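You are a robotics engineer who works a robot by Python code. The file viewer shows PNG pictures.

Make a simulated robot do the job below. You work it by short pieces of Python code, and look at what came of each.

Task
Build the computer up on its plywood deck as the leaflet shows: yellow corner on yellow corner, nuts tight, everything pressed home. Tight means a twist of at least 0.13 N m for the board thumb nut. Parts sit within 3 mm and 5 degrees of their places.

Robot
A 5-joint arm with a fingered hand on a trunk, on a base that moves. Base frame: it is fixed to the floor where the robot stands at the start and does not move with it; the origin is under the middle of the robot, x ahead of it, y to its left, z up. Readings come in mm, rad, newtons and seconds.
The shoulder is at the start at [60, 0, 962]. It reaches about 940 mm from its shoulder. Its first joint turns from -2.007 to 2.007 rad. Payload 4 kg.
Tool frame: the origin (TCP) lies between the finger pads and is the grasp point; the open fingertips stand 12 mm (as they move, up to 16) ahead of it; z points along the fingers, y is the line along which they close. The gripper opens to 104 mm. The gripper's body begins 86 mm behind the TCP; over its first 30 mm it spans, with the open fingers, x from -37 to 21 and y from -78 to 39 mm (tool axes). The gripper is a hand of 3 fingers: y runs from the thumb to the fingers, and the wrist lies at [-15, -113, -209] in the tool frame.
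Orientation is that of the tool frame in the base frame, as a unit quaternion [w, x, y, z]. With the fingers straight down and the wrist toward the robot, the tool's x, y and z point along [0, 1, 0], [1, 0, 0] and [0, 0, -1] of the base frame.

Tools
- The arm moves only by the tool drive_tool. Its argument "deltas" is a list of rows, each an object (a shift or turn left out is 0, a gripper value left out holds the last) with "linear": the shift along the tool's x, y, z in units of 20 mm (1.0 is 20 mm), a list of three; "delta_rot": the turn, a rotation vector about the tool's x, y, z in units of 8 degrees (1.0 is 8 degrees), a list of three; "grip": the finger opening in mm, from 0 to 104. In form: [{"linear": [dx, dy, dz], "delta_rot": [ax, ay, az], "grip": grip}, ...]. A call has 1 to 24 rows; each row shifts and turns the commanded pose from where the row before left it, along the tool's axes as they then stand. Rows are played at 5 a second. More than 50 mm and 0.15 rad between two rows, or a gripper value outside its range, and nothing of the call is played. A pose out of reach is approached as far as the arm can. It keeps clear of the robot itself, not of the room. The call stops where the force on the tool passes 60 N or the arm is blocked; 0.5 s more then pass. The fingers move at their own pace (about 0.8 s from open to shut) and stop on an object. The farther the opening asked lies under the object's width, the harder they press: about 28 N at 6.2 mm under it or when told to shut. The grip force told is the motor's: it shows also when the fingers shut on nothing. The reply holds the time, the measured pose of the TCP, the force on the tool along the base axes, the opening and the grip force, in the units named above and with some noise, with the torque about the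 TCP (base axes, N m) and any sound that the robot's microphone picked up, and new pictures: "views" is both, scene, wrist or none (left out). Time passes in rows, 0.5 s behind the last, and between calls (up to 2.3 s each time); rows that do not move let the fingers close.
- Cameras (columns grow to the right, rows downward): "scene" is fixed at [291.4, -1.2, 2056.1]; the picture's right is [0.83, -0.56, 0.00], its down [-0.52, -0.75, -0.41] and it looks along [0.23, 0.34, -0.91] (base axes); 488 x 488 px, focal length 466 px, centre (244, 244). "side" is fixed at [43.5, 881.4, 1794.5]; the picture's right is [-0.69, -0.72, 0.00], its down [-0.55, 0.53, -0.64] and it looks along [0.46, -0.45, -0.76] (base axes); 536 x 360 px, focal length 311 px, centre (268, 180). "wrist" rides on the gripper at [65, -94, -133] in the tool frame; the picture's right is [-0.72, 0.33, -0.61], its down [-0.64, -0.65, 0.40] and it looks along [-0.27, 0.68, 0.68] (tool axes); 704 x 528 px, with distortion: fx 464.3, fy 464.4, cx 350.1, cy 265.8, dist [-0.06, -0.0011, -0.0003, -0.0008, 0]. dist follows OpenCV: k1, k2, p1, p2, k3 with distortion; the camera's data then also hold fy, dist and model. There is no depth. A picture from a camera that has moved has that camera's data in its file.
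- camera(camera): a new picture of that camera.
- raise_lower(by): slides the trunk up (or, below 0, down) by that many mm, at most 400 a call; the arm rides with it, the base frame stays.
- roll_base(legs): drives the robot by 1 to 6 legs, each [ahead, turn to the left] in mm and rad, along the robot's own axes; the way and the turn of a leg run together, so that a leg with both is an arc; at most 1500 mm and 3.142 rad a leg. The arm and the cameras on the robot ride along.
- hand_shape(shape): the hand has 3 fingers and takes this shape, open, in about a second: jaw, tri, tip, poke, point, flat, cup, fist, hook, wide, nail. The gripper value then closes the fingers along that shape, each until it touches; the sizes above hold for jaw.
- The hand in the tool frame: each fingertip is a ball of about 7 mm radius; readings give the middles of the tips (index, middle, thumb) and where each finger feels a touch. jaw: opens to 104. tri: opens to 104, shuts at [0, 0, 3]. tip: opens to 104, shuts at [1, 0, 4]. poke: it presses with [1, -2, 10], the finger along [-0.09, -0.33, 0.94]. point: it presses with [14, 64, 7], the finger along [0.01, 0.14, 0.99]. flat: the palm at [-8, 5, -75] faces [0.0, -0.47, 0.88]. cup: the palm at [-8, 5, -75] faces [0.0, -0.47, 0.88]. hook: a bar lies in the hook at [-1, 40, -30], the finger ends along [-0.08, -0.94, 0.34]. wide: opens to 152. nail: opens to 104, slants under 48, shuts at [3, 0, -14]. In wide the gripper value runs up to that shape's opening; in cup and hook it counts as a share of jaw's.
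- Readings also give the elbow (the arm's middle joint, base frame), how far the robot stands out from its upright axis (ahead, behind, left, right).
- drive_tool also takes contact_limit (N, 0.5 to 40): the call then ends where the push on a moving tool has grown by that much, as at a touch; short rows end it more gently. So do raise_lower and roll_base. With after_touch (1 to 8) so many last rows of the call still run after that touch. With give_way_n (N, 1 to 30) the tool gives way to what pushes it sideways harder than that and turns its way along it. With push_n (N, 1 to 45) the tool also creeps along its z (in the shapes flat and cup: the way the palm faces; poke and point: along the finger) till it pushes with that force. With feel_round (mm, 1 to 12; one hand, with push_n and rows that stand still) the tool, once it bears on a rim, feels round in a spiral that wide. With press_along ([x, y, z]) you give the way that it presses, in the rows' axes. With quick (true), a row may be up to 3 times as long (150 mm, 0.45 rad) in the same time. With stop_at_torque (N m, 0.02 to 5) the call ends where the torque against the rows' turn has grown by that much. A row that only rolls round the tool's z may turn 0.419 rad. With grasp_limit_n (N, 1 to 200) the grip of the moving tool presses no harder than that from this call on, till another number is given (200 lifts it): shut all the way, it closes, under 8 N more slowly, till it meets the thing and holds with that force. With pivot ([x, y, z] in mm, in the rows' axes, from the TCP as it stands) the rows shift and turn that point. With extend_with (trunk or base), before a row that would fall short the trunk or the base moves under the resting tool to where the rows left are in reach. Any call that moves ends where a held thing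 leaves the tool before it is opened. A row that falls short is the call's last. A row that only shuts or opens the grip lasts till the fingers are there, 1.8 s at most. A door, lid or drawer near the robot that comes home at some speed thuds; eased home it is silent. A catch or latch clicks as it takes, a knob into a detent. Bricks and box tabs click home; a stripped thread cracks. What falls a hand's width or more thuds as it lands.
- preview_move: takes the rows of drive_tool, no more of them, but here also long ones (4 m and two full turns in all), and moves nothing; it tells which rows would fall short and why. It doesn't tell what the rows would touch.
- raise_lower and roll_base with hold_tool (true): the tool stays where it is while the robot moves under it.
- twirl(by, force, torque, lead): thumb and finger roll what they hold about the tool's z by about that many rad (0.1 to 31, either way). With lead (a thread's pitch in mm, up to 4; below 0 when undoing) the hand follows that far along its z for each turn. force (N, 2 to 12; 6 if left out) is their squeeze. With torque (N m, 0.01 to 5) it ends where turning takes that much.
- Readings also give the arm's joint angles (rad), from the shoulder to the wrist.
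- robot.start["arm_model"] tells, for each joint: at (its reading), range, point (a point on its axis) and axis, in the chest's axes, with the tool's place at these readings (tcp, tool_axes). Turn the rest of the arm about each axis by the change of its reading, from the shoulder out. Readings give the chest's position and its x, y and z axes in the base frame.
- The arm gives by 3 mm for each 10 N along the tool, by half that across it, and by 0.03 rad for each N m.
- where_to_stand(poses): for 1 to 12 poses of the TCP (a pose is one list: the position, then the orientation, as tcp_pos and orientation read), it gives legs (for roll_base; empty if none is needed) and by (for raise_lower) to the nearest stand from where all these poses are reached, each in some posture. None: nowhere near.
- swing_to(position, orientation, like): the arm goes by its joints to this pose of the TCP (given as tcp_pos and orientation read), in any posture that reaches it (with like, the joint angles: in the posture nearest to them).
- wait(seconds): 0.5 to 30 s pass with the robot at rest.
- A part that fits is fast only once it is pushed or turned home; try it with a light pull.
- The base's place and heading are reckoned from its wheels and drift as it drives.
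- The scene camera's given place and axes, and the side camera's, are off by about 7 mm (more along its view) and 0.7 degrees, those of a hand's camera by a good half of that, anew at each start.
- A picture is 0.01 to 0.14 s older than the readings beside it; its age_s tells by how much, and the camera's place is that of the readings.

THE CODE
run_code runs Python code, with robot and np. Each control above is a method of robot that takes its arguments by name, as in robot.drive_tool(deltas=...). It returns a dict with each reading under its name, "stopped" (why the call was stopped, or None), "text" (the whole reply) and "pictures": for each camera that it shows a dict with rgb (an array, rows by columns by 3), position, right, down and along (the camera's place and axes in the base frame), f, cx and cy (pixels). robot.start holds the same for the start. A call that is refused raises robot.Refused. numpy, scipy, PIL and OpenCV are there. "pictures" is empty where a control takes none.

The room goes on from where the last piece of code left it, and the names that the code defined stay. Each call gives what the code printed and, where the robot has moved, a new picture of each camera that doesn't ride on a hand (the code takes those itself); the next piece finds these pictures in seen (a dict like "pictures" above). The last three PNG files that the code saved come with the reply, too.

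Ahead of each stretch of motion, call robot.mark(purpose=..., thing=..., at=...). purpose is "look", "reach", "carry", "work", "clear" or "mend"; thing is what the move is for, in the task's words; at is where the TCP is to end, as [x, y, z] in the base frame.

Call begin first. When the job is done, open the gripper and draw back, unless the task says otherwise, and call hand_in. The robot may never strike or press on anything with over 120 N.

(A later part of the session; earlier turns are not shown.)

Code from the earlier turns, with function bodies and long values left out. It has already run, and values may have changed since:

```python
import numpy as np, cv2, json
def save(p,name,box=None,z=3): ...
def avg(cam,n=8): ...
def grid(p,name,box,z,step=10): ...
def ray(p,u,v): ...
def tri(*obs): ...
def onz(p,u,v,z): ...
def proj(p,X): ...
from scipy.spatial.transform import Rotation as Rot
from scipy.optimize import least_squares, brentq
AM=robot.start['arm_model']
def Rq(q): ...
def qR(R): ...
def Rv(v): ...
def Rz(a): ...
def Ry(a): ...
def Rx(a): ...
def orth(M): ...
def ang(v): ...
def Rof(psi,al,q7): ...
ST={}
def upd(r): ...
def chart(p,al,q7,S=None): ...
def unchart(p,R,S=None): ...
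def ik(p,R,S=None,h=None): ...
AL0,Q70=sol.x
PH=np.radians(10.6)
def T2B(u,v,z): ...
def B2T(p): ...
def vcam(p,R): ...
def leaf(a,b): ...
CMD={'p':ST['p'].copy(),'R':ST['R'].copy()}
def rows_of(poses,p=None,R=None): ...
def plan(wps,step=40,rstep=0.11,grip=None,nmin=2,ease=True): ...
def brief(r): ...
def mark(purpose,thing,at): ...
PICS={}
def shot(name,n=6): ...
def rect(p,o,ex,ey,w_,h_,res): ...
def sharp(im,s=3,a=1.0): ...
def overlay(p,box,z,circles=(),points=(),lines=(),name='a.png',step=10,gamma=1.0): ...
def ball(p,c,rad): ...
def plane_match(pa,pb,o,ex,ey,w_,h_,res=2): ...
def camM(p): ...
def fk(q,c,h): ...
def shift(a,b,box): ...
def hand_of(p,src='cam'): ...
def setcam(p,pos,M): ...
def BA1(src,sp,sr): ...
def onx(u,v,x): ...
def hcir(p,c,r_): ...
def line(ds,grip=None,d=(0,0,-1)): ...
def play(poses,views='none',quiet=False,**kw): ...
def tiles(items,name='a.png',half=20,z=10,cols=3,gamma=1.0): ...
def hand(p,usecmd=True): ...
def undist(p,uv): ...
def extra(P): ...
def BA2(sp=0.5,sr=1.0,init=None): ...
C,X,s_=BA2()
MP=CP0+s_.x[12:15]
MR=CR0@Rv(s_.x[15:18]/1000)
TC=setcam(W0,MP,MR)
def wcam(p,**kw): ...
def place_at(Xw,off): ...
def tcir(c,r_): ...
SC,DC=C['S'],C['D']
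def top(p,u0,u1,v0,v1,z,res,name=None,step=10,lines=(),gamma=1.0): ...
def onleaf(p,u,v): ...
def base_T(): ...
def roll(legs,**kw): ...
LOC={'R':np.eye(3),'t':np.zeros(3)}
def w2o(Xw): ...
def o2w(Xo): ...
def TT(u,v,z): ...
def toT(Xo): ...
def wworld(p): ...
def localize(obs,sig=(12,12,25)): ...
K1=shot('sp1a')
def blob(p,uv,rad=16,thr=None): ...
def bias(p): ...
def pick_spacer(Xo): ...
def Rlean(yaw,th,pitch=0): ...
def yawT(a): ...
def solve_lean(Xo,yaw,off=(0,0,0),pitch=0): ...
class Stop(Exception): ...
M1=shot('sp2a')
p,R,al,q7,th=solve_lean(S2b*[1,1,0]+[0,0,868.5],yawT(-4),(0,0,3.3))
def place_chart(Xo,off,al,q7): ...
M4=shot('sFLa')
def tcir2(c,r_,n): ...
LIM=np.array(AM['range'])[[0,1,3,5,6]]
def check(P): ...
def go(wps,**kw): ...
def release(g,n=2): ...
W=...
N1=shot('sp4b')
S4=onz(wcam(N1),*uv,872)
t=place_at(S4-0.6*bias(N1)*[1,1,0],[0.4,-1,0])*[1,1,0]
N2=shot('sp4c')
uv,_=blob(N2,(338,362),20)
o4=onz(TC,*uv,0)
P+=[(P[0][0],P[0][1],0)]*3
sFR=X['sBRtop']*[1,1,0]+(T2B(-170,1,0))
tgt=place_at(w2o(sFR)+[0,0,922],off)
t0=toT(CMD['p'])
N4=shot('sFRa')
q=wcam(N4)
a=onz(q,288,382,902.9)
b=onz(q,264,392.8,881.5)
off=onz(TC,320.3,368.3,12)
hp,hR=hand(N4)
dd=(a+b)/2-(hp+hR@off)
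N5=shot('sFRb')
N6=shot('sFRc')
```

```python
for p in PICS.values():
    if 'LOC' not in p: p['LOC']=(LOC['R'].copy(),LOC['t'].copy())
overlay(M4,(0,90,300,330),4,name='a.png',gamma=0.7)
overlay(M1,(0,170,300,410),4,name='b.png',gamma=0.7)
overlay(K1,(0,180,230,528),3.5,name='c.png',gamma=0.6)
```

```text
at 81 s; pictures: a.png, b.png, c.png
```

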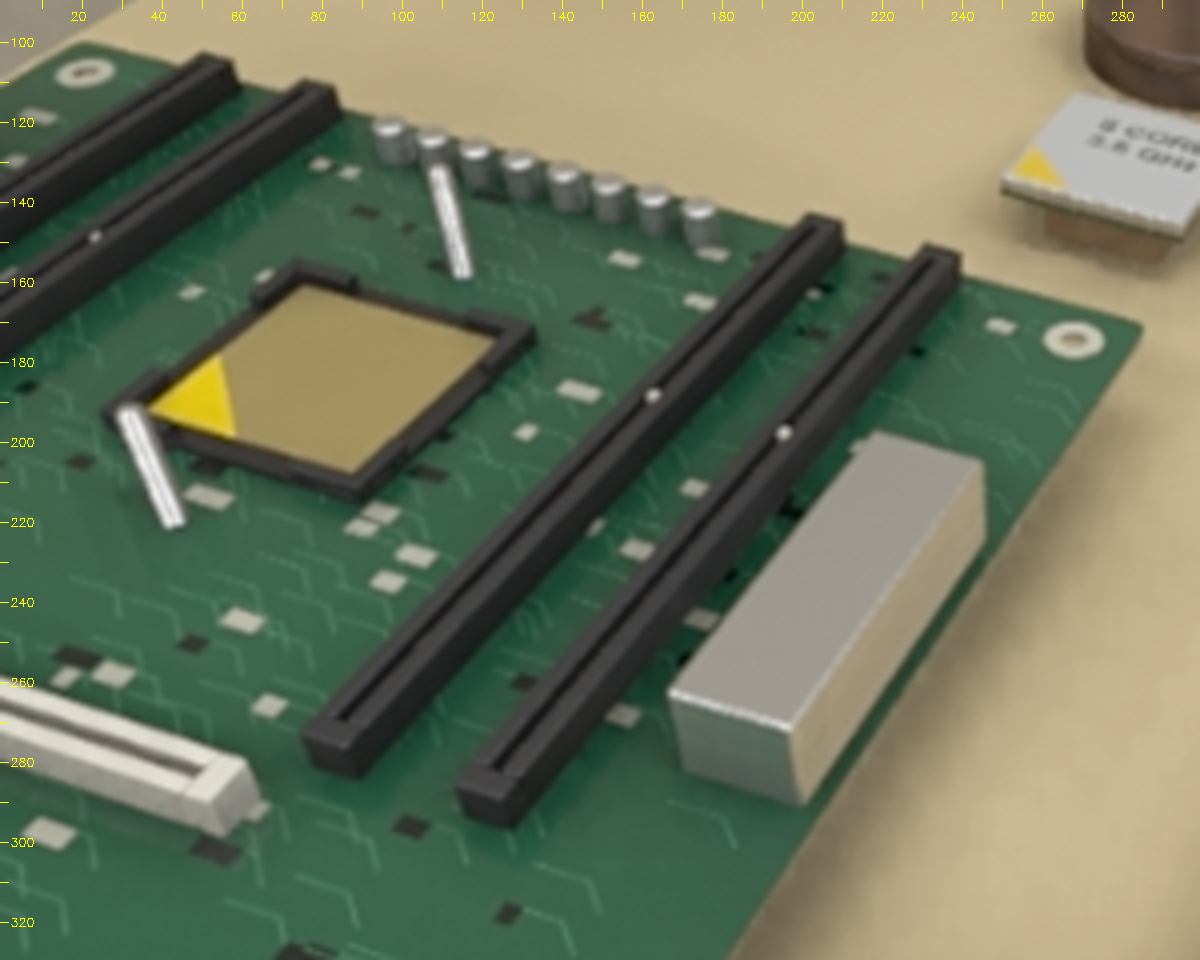

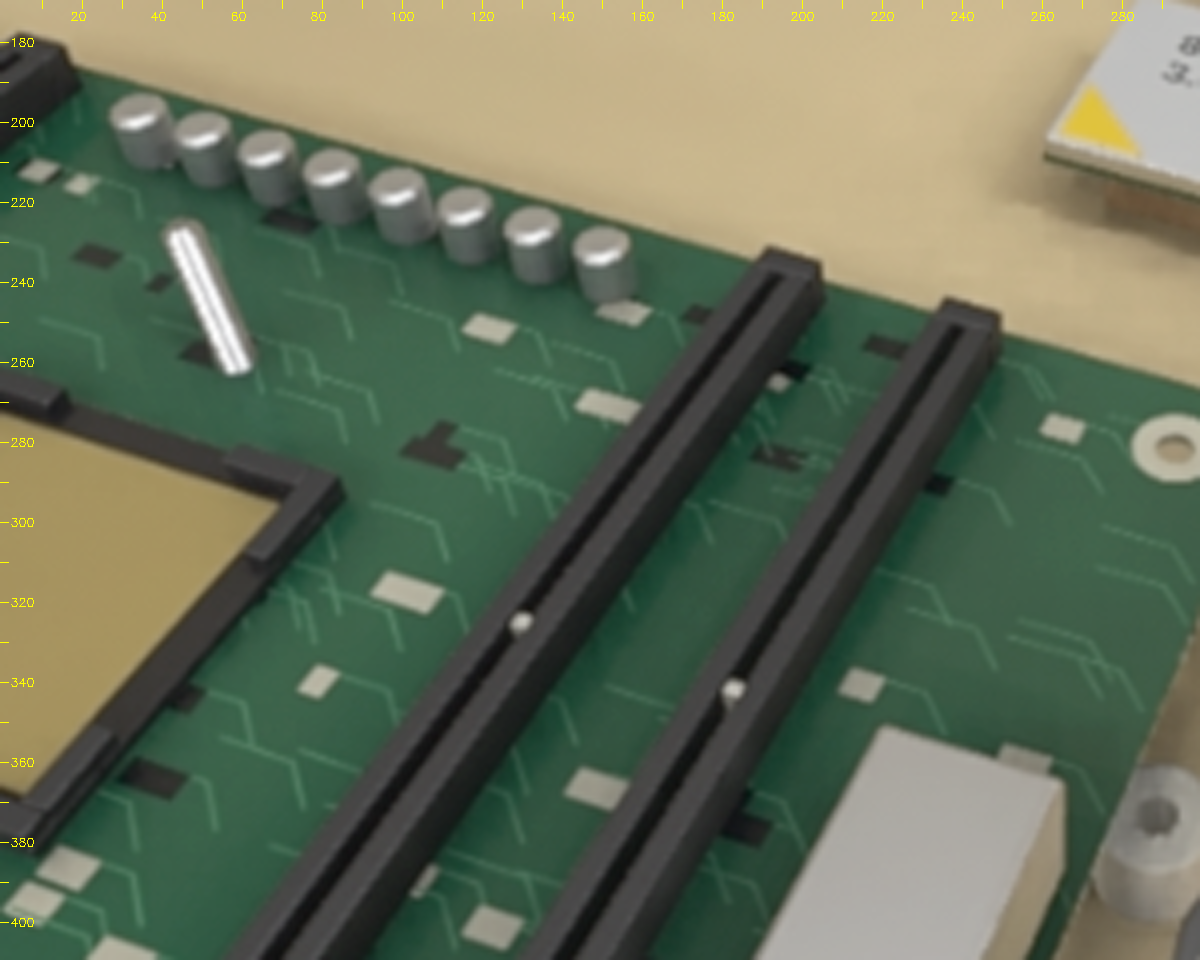

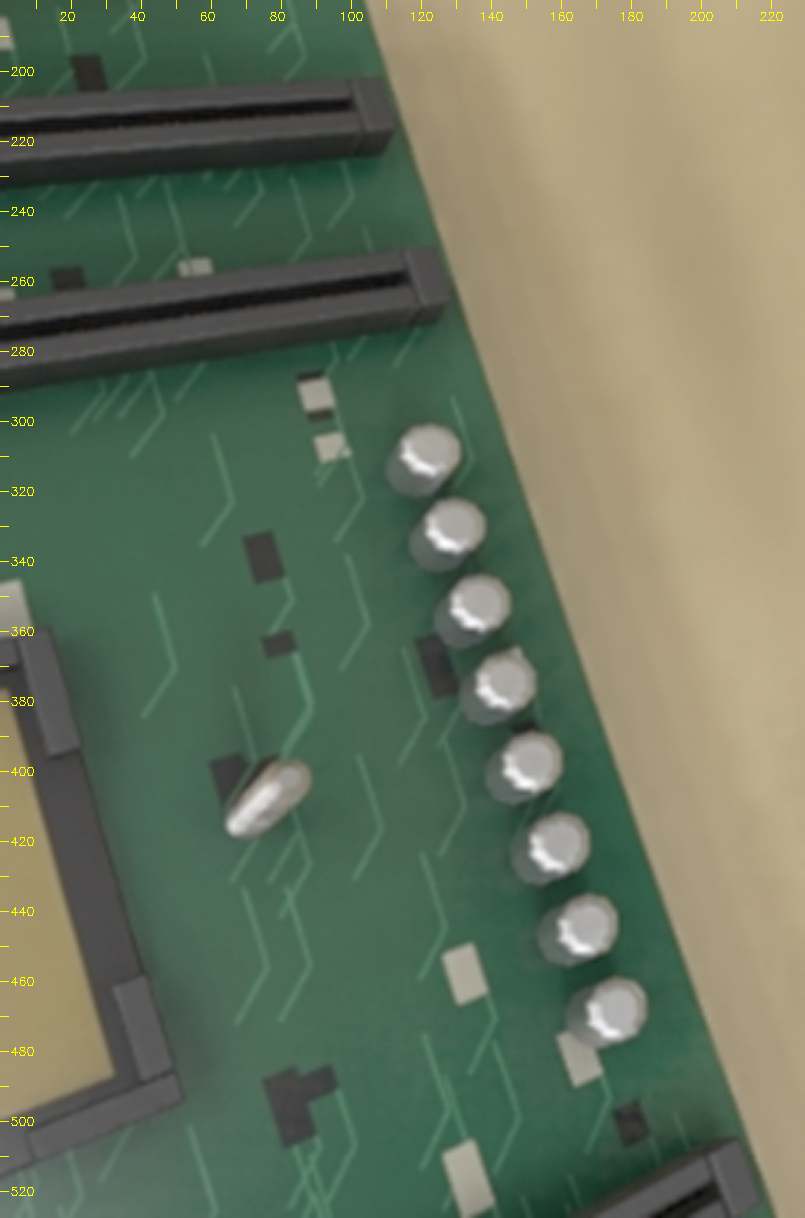

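```python
def miniBA(obs,known={},sp=0.6,sr=1.2,extra=None,verbose=True):
    "obs: name -> {picname:(u,v)}; world frame; known: name->(point,sigma)"
    vs=sorted({v for d in obs.values() for v in d});Q={v:(SC if v=='S' else DC if v=='D' else wworld(PICS[v])) for v in vs};names=list(obs)
    X0=np.array([known[k][0] if k in known else tri(*[(Q[v],*uv) for v,uv in obs[k].items()])[0] for k in names]);n0=6*len(vs)
    ob={v:([j for j,k in enumerate(names) if v in obs[k]],undist(Q[v],[obs[k][v] for k in names if v in obs[k]])) for v in vs}
    def cams(x): return {v:(Q[v]['position']+x[6*i:6*i+3],Rv(x[6*i+3:6*i+6]/1000)@camM(Q[v])) for i,v in enumerate(vs)}
    def f(x):
        Cc_=cams(x);Xx=X0+x[n0:].reshape(-1,3);d=x[:n0].reshape(-1,6);r=[]
        for v,(j,uv) in ob.items(): Y=(Xx[j]-Cc_[v][0])@Cc_[v][1];r.append(((Y[:,:2]/Y[:,2:]-uv)*Q[v]['f']/0.5).ravel())
        r+=[(d[:,:3]/sp).ravel(),(d[:,3:]/sr).ravel()]+[(Xx[names.index(k)]-a)/s for k,(a,s) in known.items()]
        if extra: r.append(extra({k:B2T(Xx[j]) for j,k in enumerate(names)}))
        return np.hstack(r)
    s=least_squares(f,np.zeros(n0+X0.size),loss='soft_l1');Xx=X0+s.x[n0:].reshape(-1,3);nr=2*sum(len(o_[0]) for o_ in ob.values())
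    if verbose: print('rms px',round(s.fun[:nr].std()*0.5,2),'max',round(np.abs(s.fun[:nr]).max()*0.5,1),{v:np.round(s.x[6*i:6*i+3],1).tolist() for i,v in enumerate(vs)})
    return dict(zip(names,Xx)),{v:setcam(Q[v],*c) for v,c in cams(s.x).items()}
ob={'hBR':dict(sBLa=(161,227.5),tipopen=(188.7,186.7),sp2a=(293.3,281.5),sFLa=(267.8,174.3),st1=(503.8,473.5)),
'hFR':dict(sFLa=(128.2,371.2),st1=(345.3,512.3),S=(146.2,203),D=(223.7,261.7)),'hBL':dict(sp1a=(73.8,162),sFLa=(21.3,107.4)),'hFL':dict(st1=(306,217),S=(101.3,159.6),D=(174.3,318.5)),
'pinBt':dict(sp1a=(82.5,402.5),sp2a=(45.5,227.5),sFLa=(109.3,132.5)),'pinBb':dict(sp1a=(69,414),sp2a=(58.5,259.5),sFLa=(115,157)),
'key3':dict(sp2a=(129.6,325),sFLa=(162.7,188.2)),'key4':dict(sp2a=(182.8,341.8),sFLa=(195.4,197.5),sBLa=(14,191),tipopen=(23,133.8)),
'padBR':dict(sp1a=(32.5,487),sp2a=(69.5,295),sFLa=(123.5,173.7)),'padFR':dict(sp2a=(6.5,367.5),sFLa=(87.7,207.8)),
'sockBRt':dict(sp1a=(51,493),sp2a=(85,289.5),sFLa=(133,171)),
'conBL':dict(sp2a=(220,351),sFLa=(217.5,197.5),sBLa=(26.5,224.5)),'conBR':dict(sp2a=(265.3,364.7),sFLa=(245.3,204.5),sBLa=(47.5,266)),'conFL':dict(sp2a=(131.5,515.5),sFLa=(166.5,262)),
'r4BR':dict(sp2a=(249.5,248.3),sFLa=(239.5,153),sBLa=(153,171.5)),'r4BL':dict(sp2a=(235,244),sFLa=(230,150.5),sBLa=(147.5,159.5)),
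'cap8':dict(sp1a=(176,468),sp2a=(150,231),sFLa=(174.3,141.7),sBLa=(91.5,89.5)),'cap1':dict(sp1a=(122.3,308.5),sp2a=(34.5,197.5),sFLa=(96.7,121))}
ex_=lambda P:np.r_[[(P[k][2]-P['hBR'][2])/0.1 for k in('hFR','hBL','hFL')],(P['pinBt']-P['pinBb'])[:2]/0.1]
XB,QB=miniBA(ob,extra=ex_)
cB=np.mean([XB[k] for k in('hBR','hFR','hBL','hFL')],0);dv=XB['hBL']-XB['hBR']+XB['hFL']-XB['hFR'];du=XB['hBL']+XB['hBR']-XB['hFL']-XB['hFR']
yB=(np.arctan2(dv[1],dv[0])-np.pi/2+np.arctan2(du[1],du[0]))/2;print(B2T(cB),np.degrees(yB-PH))
for k in XB: print(k,Rz(-yB)@(XB[k]-cB),end='; ')
q=QB['sFLa'];print()
for nm,uv,z in [('pinFb',(42.7,218.5),0),('pciFRb',(55.5,299),0),('pciBRb',(64.5,288),0),('r3FRb',(87.5,284.3),0),('r3FLb',(77.5,281),0),('r4FRb',(126.5,296.5),0),('conFRb',(200.5,290.5),0)]: print(nm,Rz(-yB)@(onz(q,*uv,cB[2]+z)-cB),end='; ')
for nm,uv,uvb in [('pci',(52,289.5),(55.5,299)),('ram',(85.5,277),(87.5,284.3)),('pinF',(32,193),(42.7,218.5))]:
    b=onz(q,*uvb,cB[2]);hh=np.arange(0,30,0.1);print(nm,hh[np.argmin(np.linalg.norm(proj(q,b+np.outer(hh,[0,0,1]))-uv,axis=1))],end='; ')
```

```text
rms px 0.27 max 1.1 {'D': [0.1, 0.0, 0.0], 'S': [0.1, 0.0, 0.0], 'sBLa': [0.1, 0.9, 0.2], 'sFLa': [-0.2, -0.7, -0.3], 'sp1a': [0.0, 0.1, -0.9], 'sp2a': [-0.2, -0.3, 0.3], 'st1': [0.2, 0.2, 0.3], 'tipopen': [-0.2, -0.0, -0.0]}
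[649.5 692.2 882.6] -0.33940352381727296
hBR [  85.  -103.9   -0. ]; hFR [ -85.2 -103.9   -0. ]; hBL [ 85.4 104.    0. ]; hFL [-85.2 103.8   0. ]; pinBt [57.8 -0.3 20.4]; pinBb [57.6 -0.3  0.8]; key3 [ 33.8 -52.7   6.7]; key4 [ 33.9 -75.6   6.6]; padBR [ 40.6 -19.2   3.1]; padFR [  3.6 -18.5   1.6]; sockBRt [ 45.  -23.3   3.5]; conBL [ 29.9 -93.9  15.3]; conBR [  29.3 -111.8   16.5]; conFL [-29.6 -94.1  15.9]; r4BR [ 91.4 -79.2   7. ]; r4BL [ 93.2 -71.2   5.1]; cap8 [ 83.7 -32.3   7.7]; cap1 [83.9 31.8  7.4]; 
pinFb [-13.6   0.7   0. ]; pciFRb [-61.7 -46.5   0. ]; pciBRb [-53.8 -45.9   0. ]; r3FRb [-47.3 -55.    0. ]; r3FLb [-47.3 -48.9   0. ]; r4FRb [-46.9 -78.3   0. ]; conFRb [ -28.9 -111.5    0. ]; pci 7.2; ram 5.6000000000000005; pinF 19.200000000000003;
at 81 s; pictures: none, as the robot has not moved
```

```python
qJ=QB['st1'];b=onz(qJ,343,215.5,cB[2]);hh=np.arange(0,50,0.1);print('IO FL',Rz(-yB)@(b-cB),'h',hh[np.argmin(np.linalg.norm(proj(qJ,b+np.outer(hh,[0,0,1]))-(361,199.5),axis=1))])
mark('clear','spacer',CMD['p']+[0,0,40]);release(24)
t0=toT(CMD['p'])
go([(TT(t0[0],t0[1],918),AL0,0),(TT(t0[0]+50,t0[1]+15,975),AL0-0.1,0.1)],step=25,quiet=True)
def BD(du,dv,dz): return cB+Rz(yB)@np.array([du,dv,dz],float)
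mark('reach','board',w2o(BD(0,104,18)))
r=upd(robot.hand_shape(shape='tri'))
turn=yawT(90.3)-ST['h'];r=roll([[0,turn]])
def yawW(a): return a+np.arctan2(LOC['R'][1,0],LOC['R'][0,0])
p,R,al,q7,th=solve_lean(w2o(BD(2,104,17)),yawW(yB+np.pi/2),(0,0,3.5));print(np.degrees(th),al,q7,toT(p),np.round(ik(p,R),2).tolist())
print(check(plan([(p-R[:,2]*70+[0,0,15],al,q7)])))
```

```text
IO FL [-46.5 114.6   0. ] h 25.0
time_s=86.9 | stopped=None | force=[0.0, 0.8, 0.2] | moment=[-0.06, -0.01, -0.01] | finger_gap=98.0 | grip_force=0.0 | tcpT [482.5 535.3 973.1]
   base [165.4 180.3  90.3] shoulder [165.1 240.3 962. ] odo [125.9, 209.6, 1.759] stands [407.0, 286.0, 326.0, 390.0] off cmd [-0.7 -1.2 -1.7] [0.001, -0.004, 0.001]
-37.93820394690078 2.2521640130141747 -0.9133514107930842 [650.  796.2 902.4] [0.7, 0.69, 1.34, 0.22, -0.91, -0.0]
[]
at 87 s; pictures: scene, side
```

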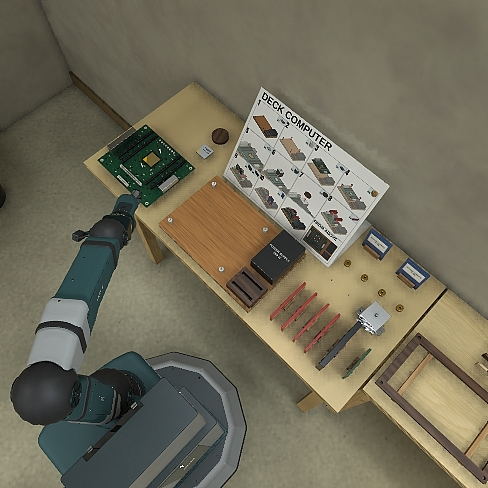

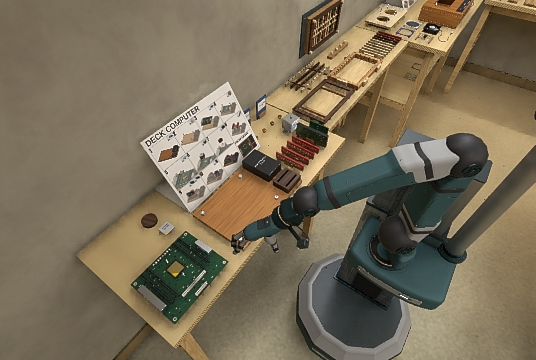

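```python
hov=p+[0,0,45]-R[:,2]*10
r=go([(TT(570,690,975),(AL0+al)/2-0.05,q7*0.6),(hov,al,q7)],step=40,rstep=0.12,grip=44)
O1_=shot('io1');q=wworld(O1_)
def box(f,a0,a1,b0,b1,c0,c1):
    L=[[f(a0,b0,c),f(a1,b0,c),f(a1,b1,c),f(a0,b1,c),f(a0,b0,c)] for c in(c0,c1)]+[[f(a,b,c0),f(a,b,c1)] for a in(a0,a1) for b in(b0,b1)]
    return [np.array(l) for l in L]
def dens(l,n=8): return np.vstack([np.linspace(l[i],l[i+1],n) for i in range(len(l)-1)])
def wires(q,Ls):
    out=[]
    for l in Ls:
        l=dens(l);d=(l-q['position'])@q['along'];c=np.linalg.norm(l-q['position'],axis=1);l=l[d>0.6*c]
        if len(l)>1: out.append(proj(q,l))
    return out
def ring(f,a,b,c,r_):
    t=np.linspace(0,2*np.pi,17);return np.array([f(a+r_*np.cos(x),b+r_*np.sin(x),c) for x in t])
def boardw(f):
    return box(f,-95,95,-115,115,0,0)[:1]+box(f,-50,50,94,114,0,28)+[ring(f,a,b,0,5.5) for a in(-85,85) for b in(-104,104)]
overlay(O1_,(0,0,704,528),2,step=20,lines=wires(q,boardw(BD)))
```

```text
time_s=91.9 | stopped=None | force=[-1.2, 0.0, 0.1] | moment=[-0.01, 0.01, -0.01] | finger_gap=44.3 | grip_force=0.0 | tcpT [644.3 798.7 954.8]
   off cmd [-1.9 -0.5 -0.5] [0.002, -0.003, 0.003]
at 92 s; pictures: scene, side, a.png
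```

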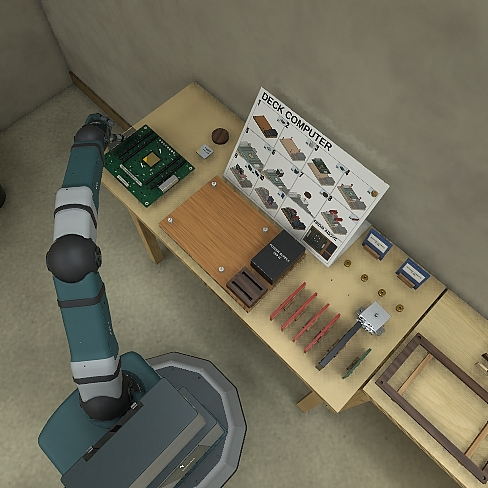

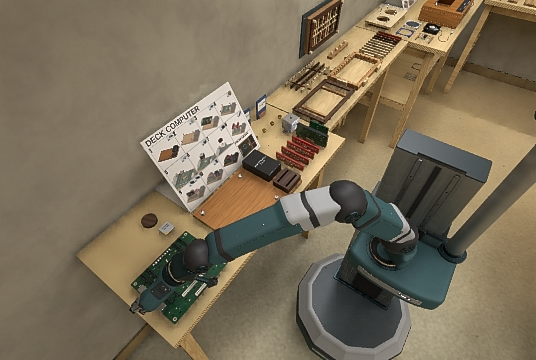

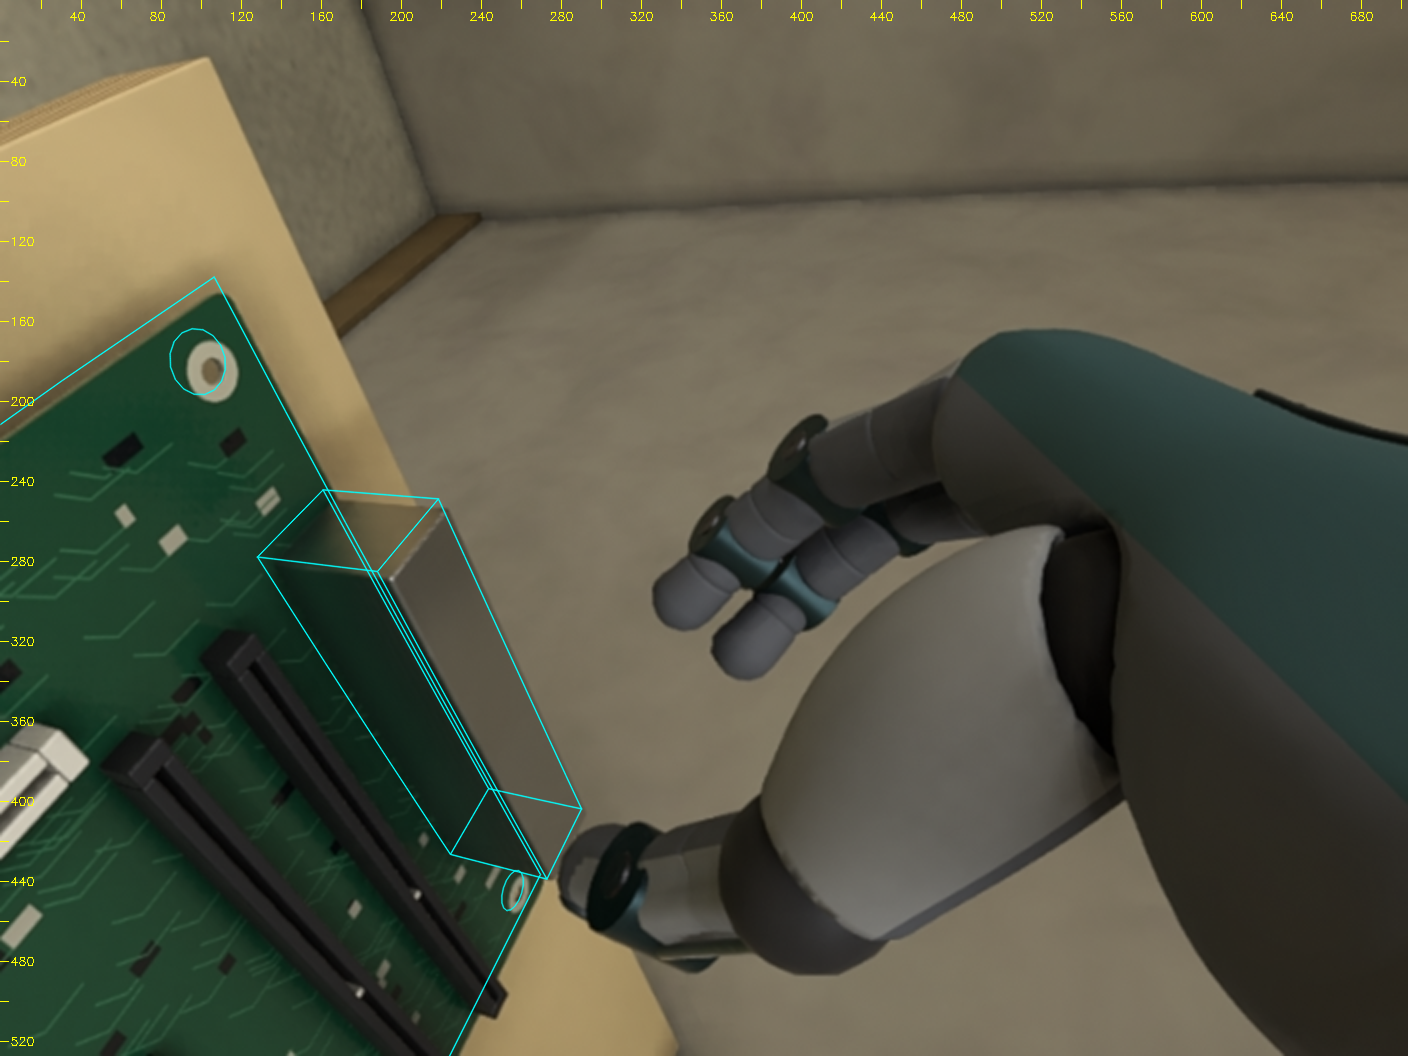

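```python
localize([(O1_,BD(-85,104,0),(105.3,184.8)),(O1_,BD(85,104,0),(257.8,445.5)),(O1_,BD(33.8,75.8,6.6),(207.5,446.5)),(O1_,BD(33.8,52.8,6.6),(179,495.5))],sig=(6,6,15))
print(bias(O1_))
p,R,al,q7,th=solve_lean(w2o(BD(2,104,16.5))-0.6*bias(O1_),yawW(yB+np.pi/2),(0,0,3.5));print(np.degrees(th))
r=go([(p+[0,0,22],al,q7),(p,al,q7)],step=16,grip=38)
O2_=shot('io2');overlay(O2_,(0,0,704,528),1.5,step=20,lines=wires(wworld(O2_),boardw(BD)))
r=play([(p,R,0)]*3,grasp_limit_n=200);print(r['fingertips'])
O3_=shot('io3');overlay(O3_,(0,0,704,528),1.5,step=20,lines=wires(wworld(O3_),boardw(BD)),name='b.png')
```

```text
localize [ 1.1  2.3 -2. ] res px [ 0.1  0.5  0.4  0.1 -0.5 -0.1 -0.5 -0.7] shoulderT [162.2 234.3 962. ] dyaw deg -0.23
[-1.8 -0.2 -1.5]
-37.99946632829316
time_s=93.4 | stopped=None | force=[-0.3, 0.7, 2.4] | moment=[-0.07, -0.01, -0.01] | finger_gap=36.7 | grip_force=0.0 | tcpT [657.4 798.8 900.4]
   > touch: [-, -, [3.2, -29.7, 11.6]]
   off cmd [ 1.3 -0.8 -2.4] [0.004, -0.003, -0.0]
time_s=95.8 | stopped=None | force=[-0.3, -1.0, 0.0] | moment=[-0.12, -0.04, -0.13] | finger_gap=12.6 | grip_force=28.2 | tcpT [656.2 797.1 900.1]
   > mean force: [-0.29, 0.12, 0.43]
   > touch: [[9.8, 8.0, 4.3], [-8.4, 8.4, 3.5], [3.0, -29.2, 11.7]]
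   off cmd [ 0.5 -2.7 -2.7] [-0.003, -0.004, 0.002]
[[10.0, 12.5, 4.1], [-8.5, 11.9, 4.0], [-0.7, -25.4, 3.9]]
at 96 s; pictures: scene, side, a.png, b.png
```

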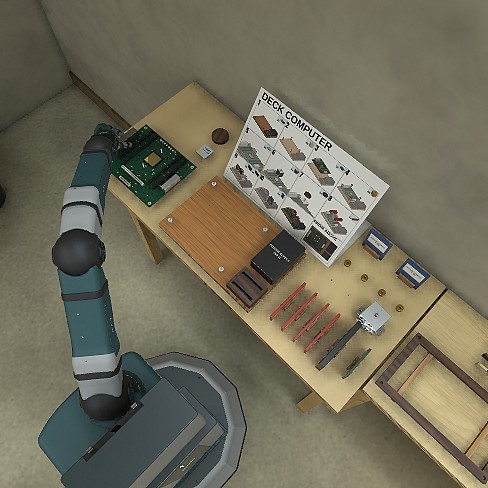

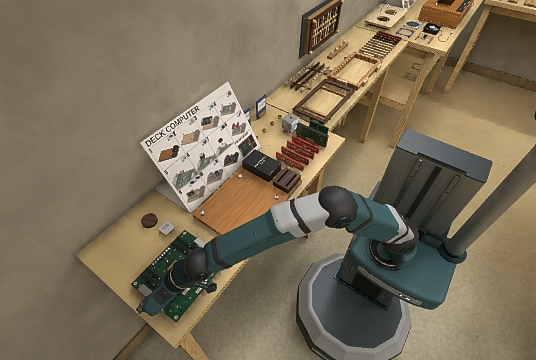

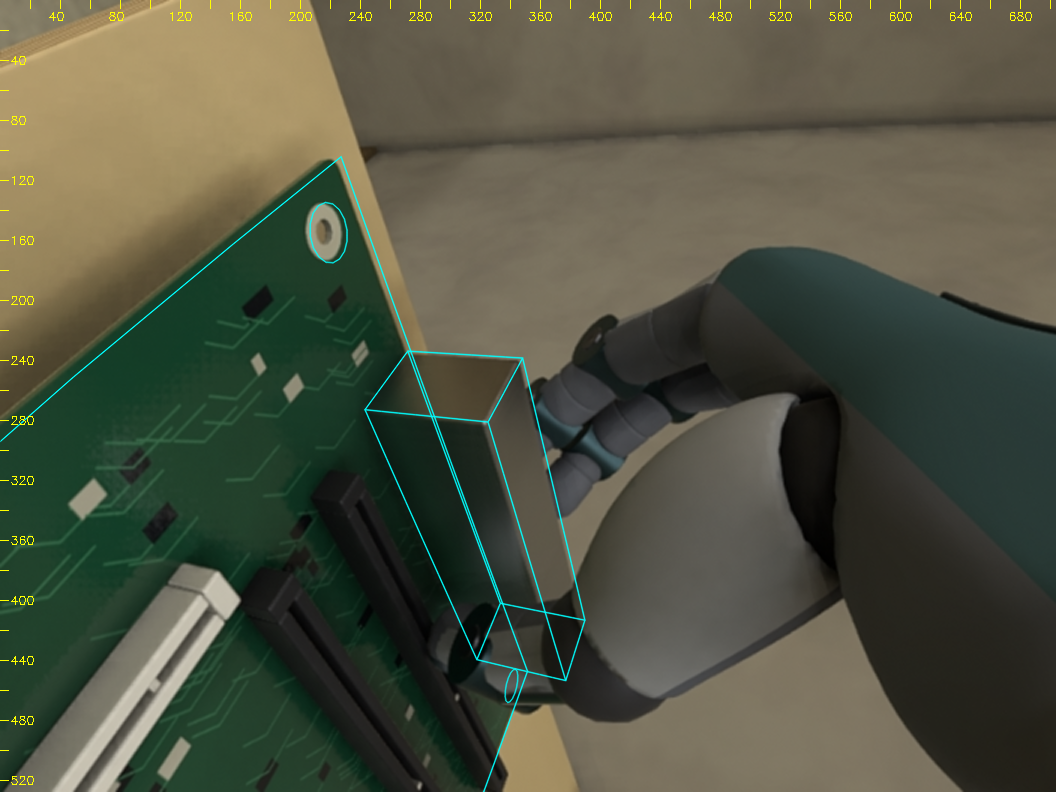

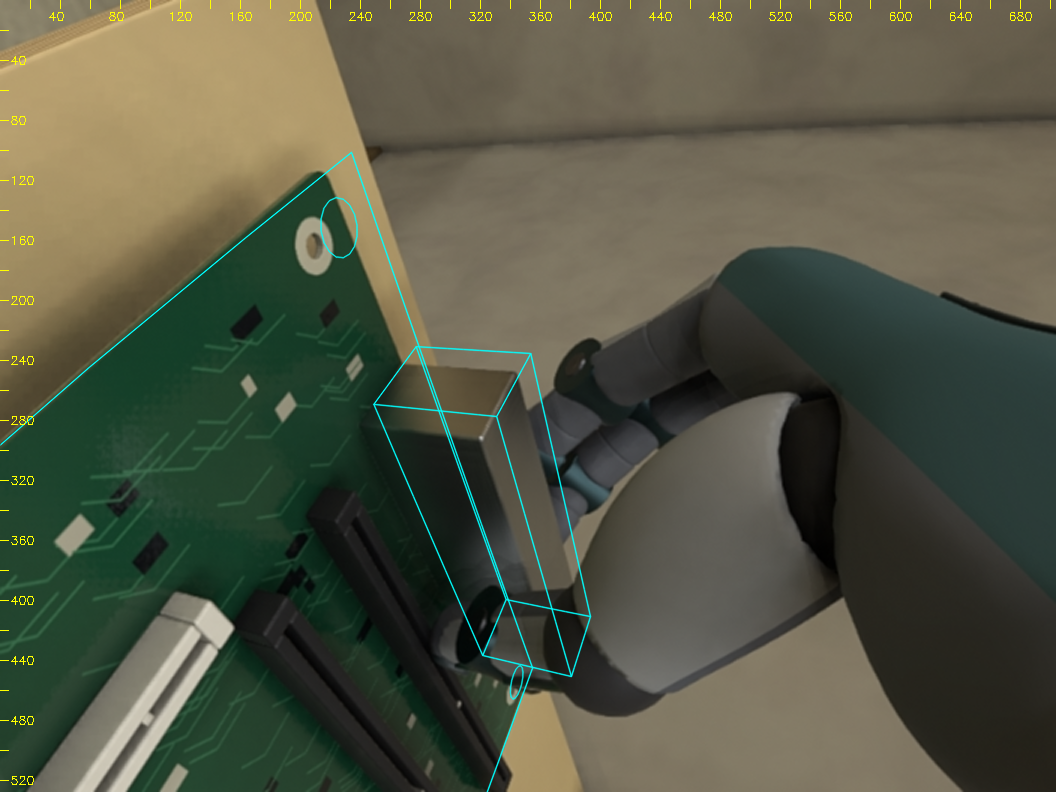

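```python
def cent(p,uv,rad=10,ch=0,bright=True):
    x0,y0=max(0,int(uv[0])-rad),max(0,int(uv[1])-rad);im=p['rgb'][y0:y0+2*rad+1,x0:x0+2*rad+1,ch].astype(np.float32)
    Z=4;im=cv2.resize(im,None,fx=Z,fy=Z,interpolation=cv2.INTER_CUBIC);im=im if bright else -im
    m=(im>(np.percentile(im,98)+np.percentile(im,25))/2).astype(np.uint8);n,lab,st,ce=cv2.connectedComponentsWithStats(m)
    c0=np.array([(uv[0]-x0+0.5)*Z,(uv[1]-y0+0.5)*Z]);k=1+np.argmin(np.linalg.norm(ce[1:]-c0,axis=1)+1e3*(st[1:,4]<0.25*st[1:,4].max()))
    mk=(lab==k).astype(np.uint8);cs,_=cv2.findContours(mk,cv2.RETR_EXTERNAL,cv2.CHAIN_APPROX_NONE);M_=cv2.moments(cs[0])
    return ((M_['m10']/M_['m00']+0.5)/Z-0.5+x0,(M_['m01']/M_['m00']+0.5)/Z-0.5+y0)
q=wworld(O1_);BP=[]
for uv,rad in [((105.3,184.8),20),((61.5,257.5),9),((86,269.5),11),((133,250.5),10),((10.5,463.5),14),((177,454),7),((191,485.5),8)]:
    c=cent(O1_,uv,rad);BP.append((Rz(-yB)@(onz(q,*c,cB[2])-cB),rad))
BP+=[(np.array([33.8,52.8,6.6]),4),(np.array([33.8,75.8,6.6]),4)]
print([b[0] for b in BP])
def fitpose(cam,pts3,uvs,R0_,t0,prior=(30,30,30,200,200,200),sig=0.5):
    pts3=np.array(pts3);uvs=np.array(uvs)
    f=lambda x:np.r_[((proj(cam,pts3@(Rv(x[3:]/1000)@R0_).T+t0+x[:3])-uvs)/sig).ravel(),x/np.array(prior)]
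    s=least_squares(f,np.zeros(6),loss='soft_l1');return Rv(s.x[3:]/1000)@R0_,t0+s.x[:3],s.fun[:-6]*sig
def track(p,cam,R_,t_,pts,seed=None,prior=(30,30,30,200,200,200)):
    if seed: R_,t_,_=fitpose(cam,[pts[i][0] for i in seed],list(seed.values()),R_,t_,prior)
    P3=[];U=[]
    for b,rad in pts:
        uv=proj(cam,R_@b+t_);d=(R_@b+t_-cam['position'])@cam['along']
        if d>20 and 8<uv[0]<696 and 8<uv[1]<520 and (uv[0]<285 or uv[1]<250): P3.append(b);U.append(cent(p,uv,int(rad*1.3)))
    return fitpose(cam,P3,U,R_,t_,prior)
q=wworld(O3_)
Rb,tb,e=track(O3_,q,Rz(yB),cB,BP,seed={0:(209,163.5),1:(165.5,257),2:(190,271),4:(115,522)},prior=(30,30,1,3,3,200))
print(B2T(tb),np.degrees(Rot.from_matrix(Rz(-PH)@Rb).as_rotvec()),e)
overlay(O3_,(0,0,704,528),1.5,step=20,lines=wires(q,boardw(lambda a,b,c:tb+Rb@np.array([a,b,c],float))))
```

```text
[array([-85. , 104.2,   0. ]), array([-75.3,  76.9,   0. ]), array([-66.6,  81.2,   0. ]), array([-59.4, 100.7,   0. ]), array([-38.1,  26.4,   0. ]), array([26.7, 66.2,  0. ]), array([47.8, 61.8,  0. ]), array([33.8, 52.8,  6.6]), array([33.8, 75.8,  6.6])]
[652.1 687.3 881.7] [ 0.  -0.   1.3] [ 0.1 -0.  -0.   0.1 -0.   0.   0.  -0.1 -0.1 -0. ]
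at 96 s; pictures: a.png
```

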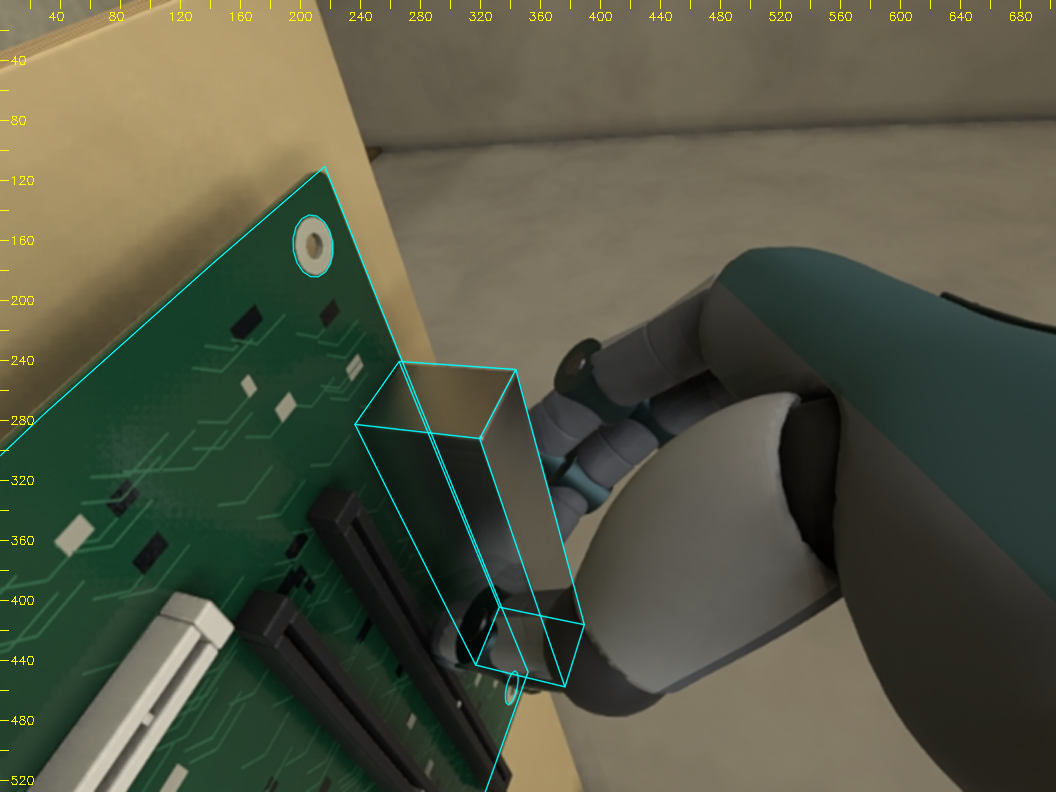

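```python
cB2=tb.copy();cB2[2]=cB[2];yB2=np.arctan2(Rb[1,0],Rb[0,0])
bz=bias(O3_);print(bz)
p,R,al,q7,th=solve_lean(w2o(cB2+Rz(yB2)@np.array([2,104.5,19.3]))-0.8*bz*[0.3,0.6,1],yawW(yB2+np.pi/2),(0,0,3.5));print(np.degrees(th),p-CMD['p'])
mark('mend','board',p)
r=play([(CMD['p'].copy(),CMD['R'],34)]*2,quiet=True)
r=go([(p,al,q7)],step=3,grip=34)
r=play([(p,R,0)]*3,grasp_limit_n=200);print(r['fingertips'])
O4_=shot('io4');q=wworld(O4_)
Rb,tb,e=track(O4_,q,Rb,tb,BP,prior=(30,30,1,3,3,200));print(B2T(tb),np.degrees(Rot.from_matrix(Rz(-PH)@Rb).as_rotvec()),e)
overlay(O4_,(0,0,704,528),1.5,step=20,lines=wires(q,boardw(lambda a,b,c:tb+Rb@np.array([a,b,c],float))),gamma=0.7)
```

```text
[ 0.3 -2.4 -2.9]
-40.6577984346134 [-0.8 -3.4  4.1]
time_s=98.8 | stopped=None | force=[-0.1, 0.2, -0.5] | moment=[0.01, -0.02, 0.03] | finger_gap=32.0 | grip_force=0.1 | tcpT [652.6 796.  905.9]
   off cmd [-2.1 -1.  -1. ] [0.001, -0.005, 0.002]
time_s=100.3 | stopped=None | force=[-0.1, 0.3, 0.2] | moment=[0.06, 0.02, -0.07] | finger_gap=11.0 | grip_force=28.6 | tcpT [652.8 796.4 905.5]
   > mean force: [0.48, -0.21, 0.13]
   > touch: [[10.1, 6.6, 4.6], [-8.8, 6.2, 2.9], [-0.3, -12.7, 2.7]]
   off cmd [-1.9 -0.6 -1.4] [0.002, -0.0, -0.0]
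[[10.8, 10.6, 3.9], [-9.5, 11.1, 2.7], [-0.1, -17.9, 2.5]]
[652.  686.1 882.9] [0.  0.  2.1] [-0.1  0.4  0.1  0.1  0.1 -0.1 -0.1 -0.2 -0.2  0.   0.3 -1.5 -0.1  0.6]
at 100 s; pictures: scene, side, a.png
```

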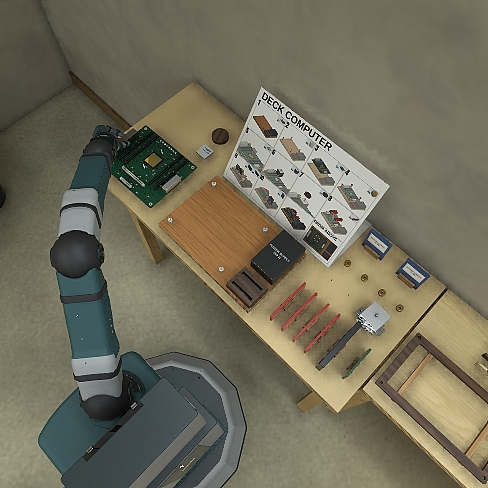

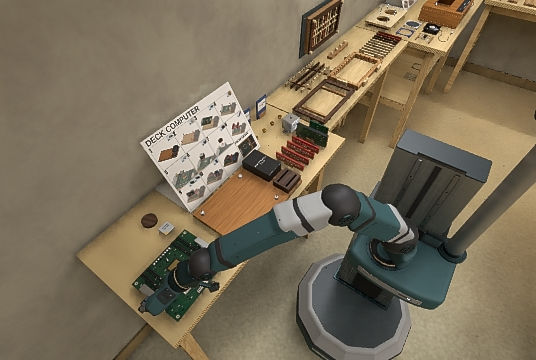

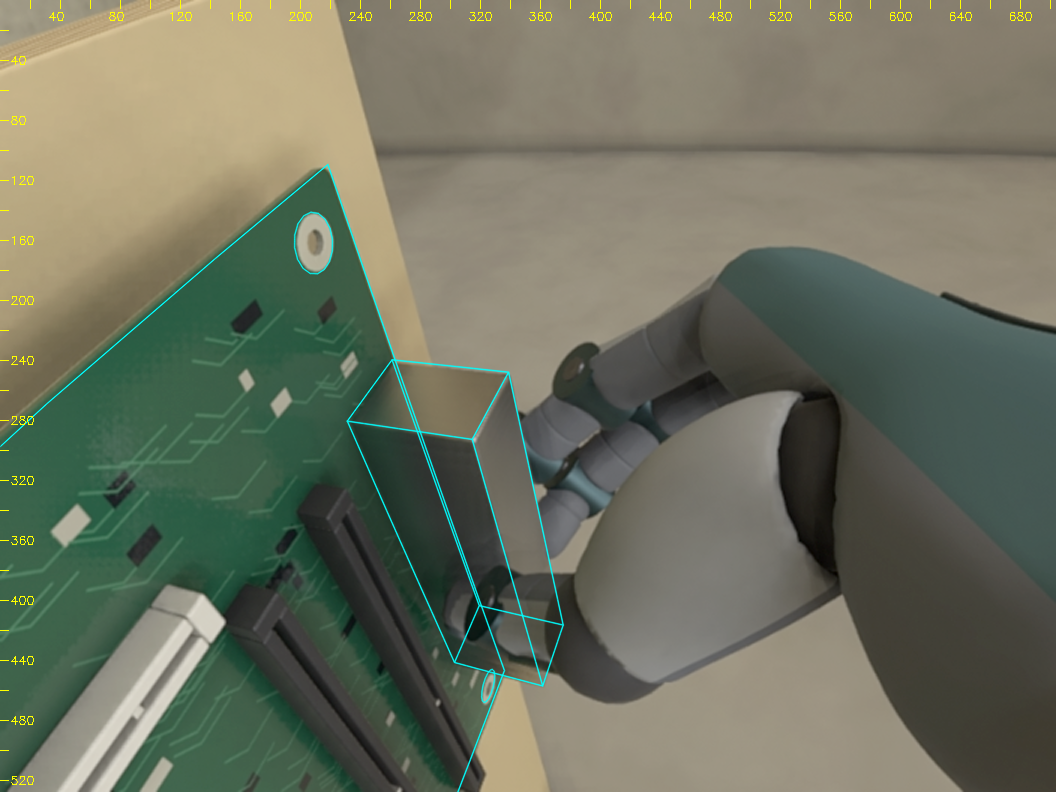

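```python
def inhand(p,Rw,tw):
    q=wworld(p);Rh=camM(q)@MR.T;ph=q['position']-Rh@MP;return Rh.T@Rw,Rh.T@(tw-ph)
def inworld(p,Rh_,th_):
    q=wworld(p);Rh=camM(q)@MR.T;ph=q['position']-Rh@MP;return Rh@Rh_,ph+Rh@th_
def showpose(Rw,tw): print('  centre',B2T(tw),'rot about u,v,z deg',np.round(np.degrees(Rot.from_matrix(Rz(-PH)@Rw).as_rotvec()),2).tolist())
BH0=inhand(O4_,Rb,tb)
mark('carry','board',TT(657,497,917))
r=play(line([2,4,5,5,4,0,0],d=(0,0,1)));print(r['fingertips'])
O5_=shot('io5');overlay(O5_,(0,0,704,528),1.5,step=20,lines=wires(TC,boardw(lambda a,b,c:BH0[1]+BH0[0]@np.array([a,b,c],float))),gamma=0.7)
```

```text
time_s=102.9 | stopped=None | force=[-0.1, -0.2, -3.7] | moment=[0.21, 0.06, 0.0] | finger_gap=9.4 | grip_force=27.9 | tcpT [653.3 795.6 925.6]
   > mean force: [-0.03, 0.06, -3.38]
   > touch: [[10.4, 7.4, 6.0], [-7.3, 6.1, 4.7], [1.5, -14.4, 3.0]]
   off cmd [-1.3 -1.3 -1.3] [-0.001, -0.003, 0.001]
[[9.9, 10.1, 4.0], [-6.3, 9.9, 3.2], [1.6, -18.7, 3.0]]
at 103 s; pictures: scene, side, a.png
```

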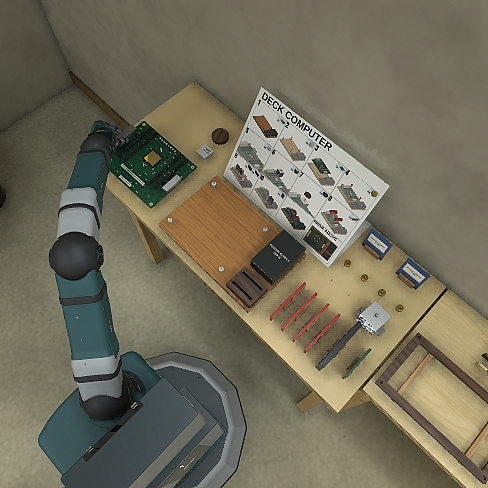

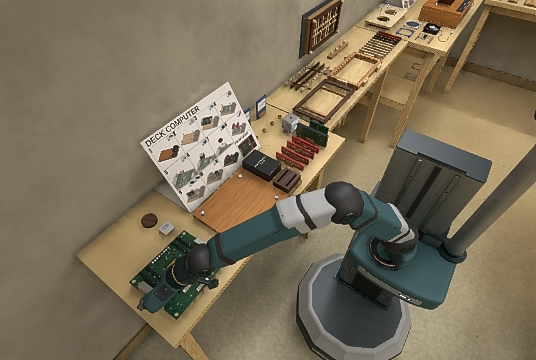

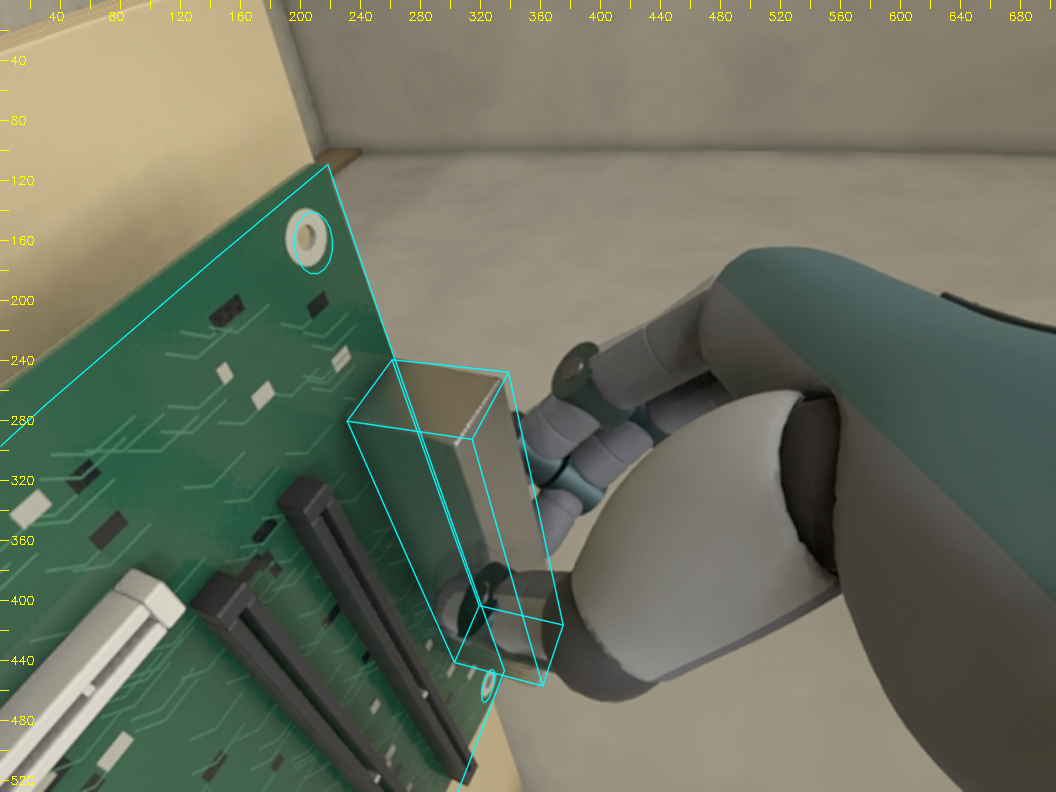

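```python
BP+=[(np.array([85,104,0.]),7)]
def trackB(p,seed=None,BH=None):
    BH=BH or BHc
    Rh_,th_=BH
    if seed: Rh_,th_,_=fitpose(TC,[BP[i][0] for i in seed],list(seed.values()),Rh_,th_)
    P3=[];U=[]
    for b,rad in BP:
        uv=proj(TC,Rh_@b+th_)
        if 8<uv[0]<696 and 8<uv[1]<520: P3.append(b);U.append(cent(p,uv,int(rad*1.3)))
    Rh_,th_,e=fitpose(TC,P3,U,Rh_,th_);print('  res',np.round(np.abs(e).max(),1),len(U));return Rh_,th_
BHc=trackB(O5_,{0:(204,158),1:(149.5,248.5),2:(175,263.5),3:(227,239),4:(79,500.5),5:(250,470.5),8:(283,462.5)},BH0)
Rw,tw=inworld(O5_,*BHc);showpose(Rw,tw)
print([B2T(tw+Rw@np.array([a,b,0.])) for a in(-85,85) for b in(104,-104)])
grid(avg('side')[0],'a.png',(110,200,260,340),7)
```

```text
res 1.2 10
  centre [651.7 686.6 891.5] rot about u,v,z deg [6.09, -0.35, 2.49]
[array([562.2, 786.3, 901.8]), array([571.3, 579.6, 879.7]), array([732. , 793.6, 903.2]), array([741.1, 587. , 881.2])]
at 103 s; pictures: a.png
```

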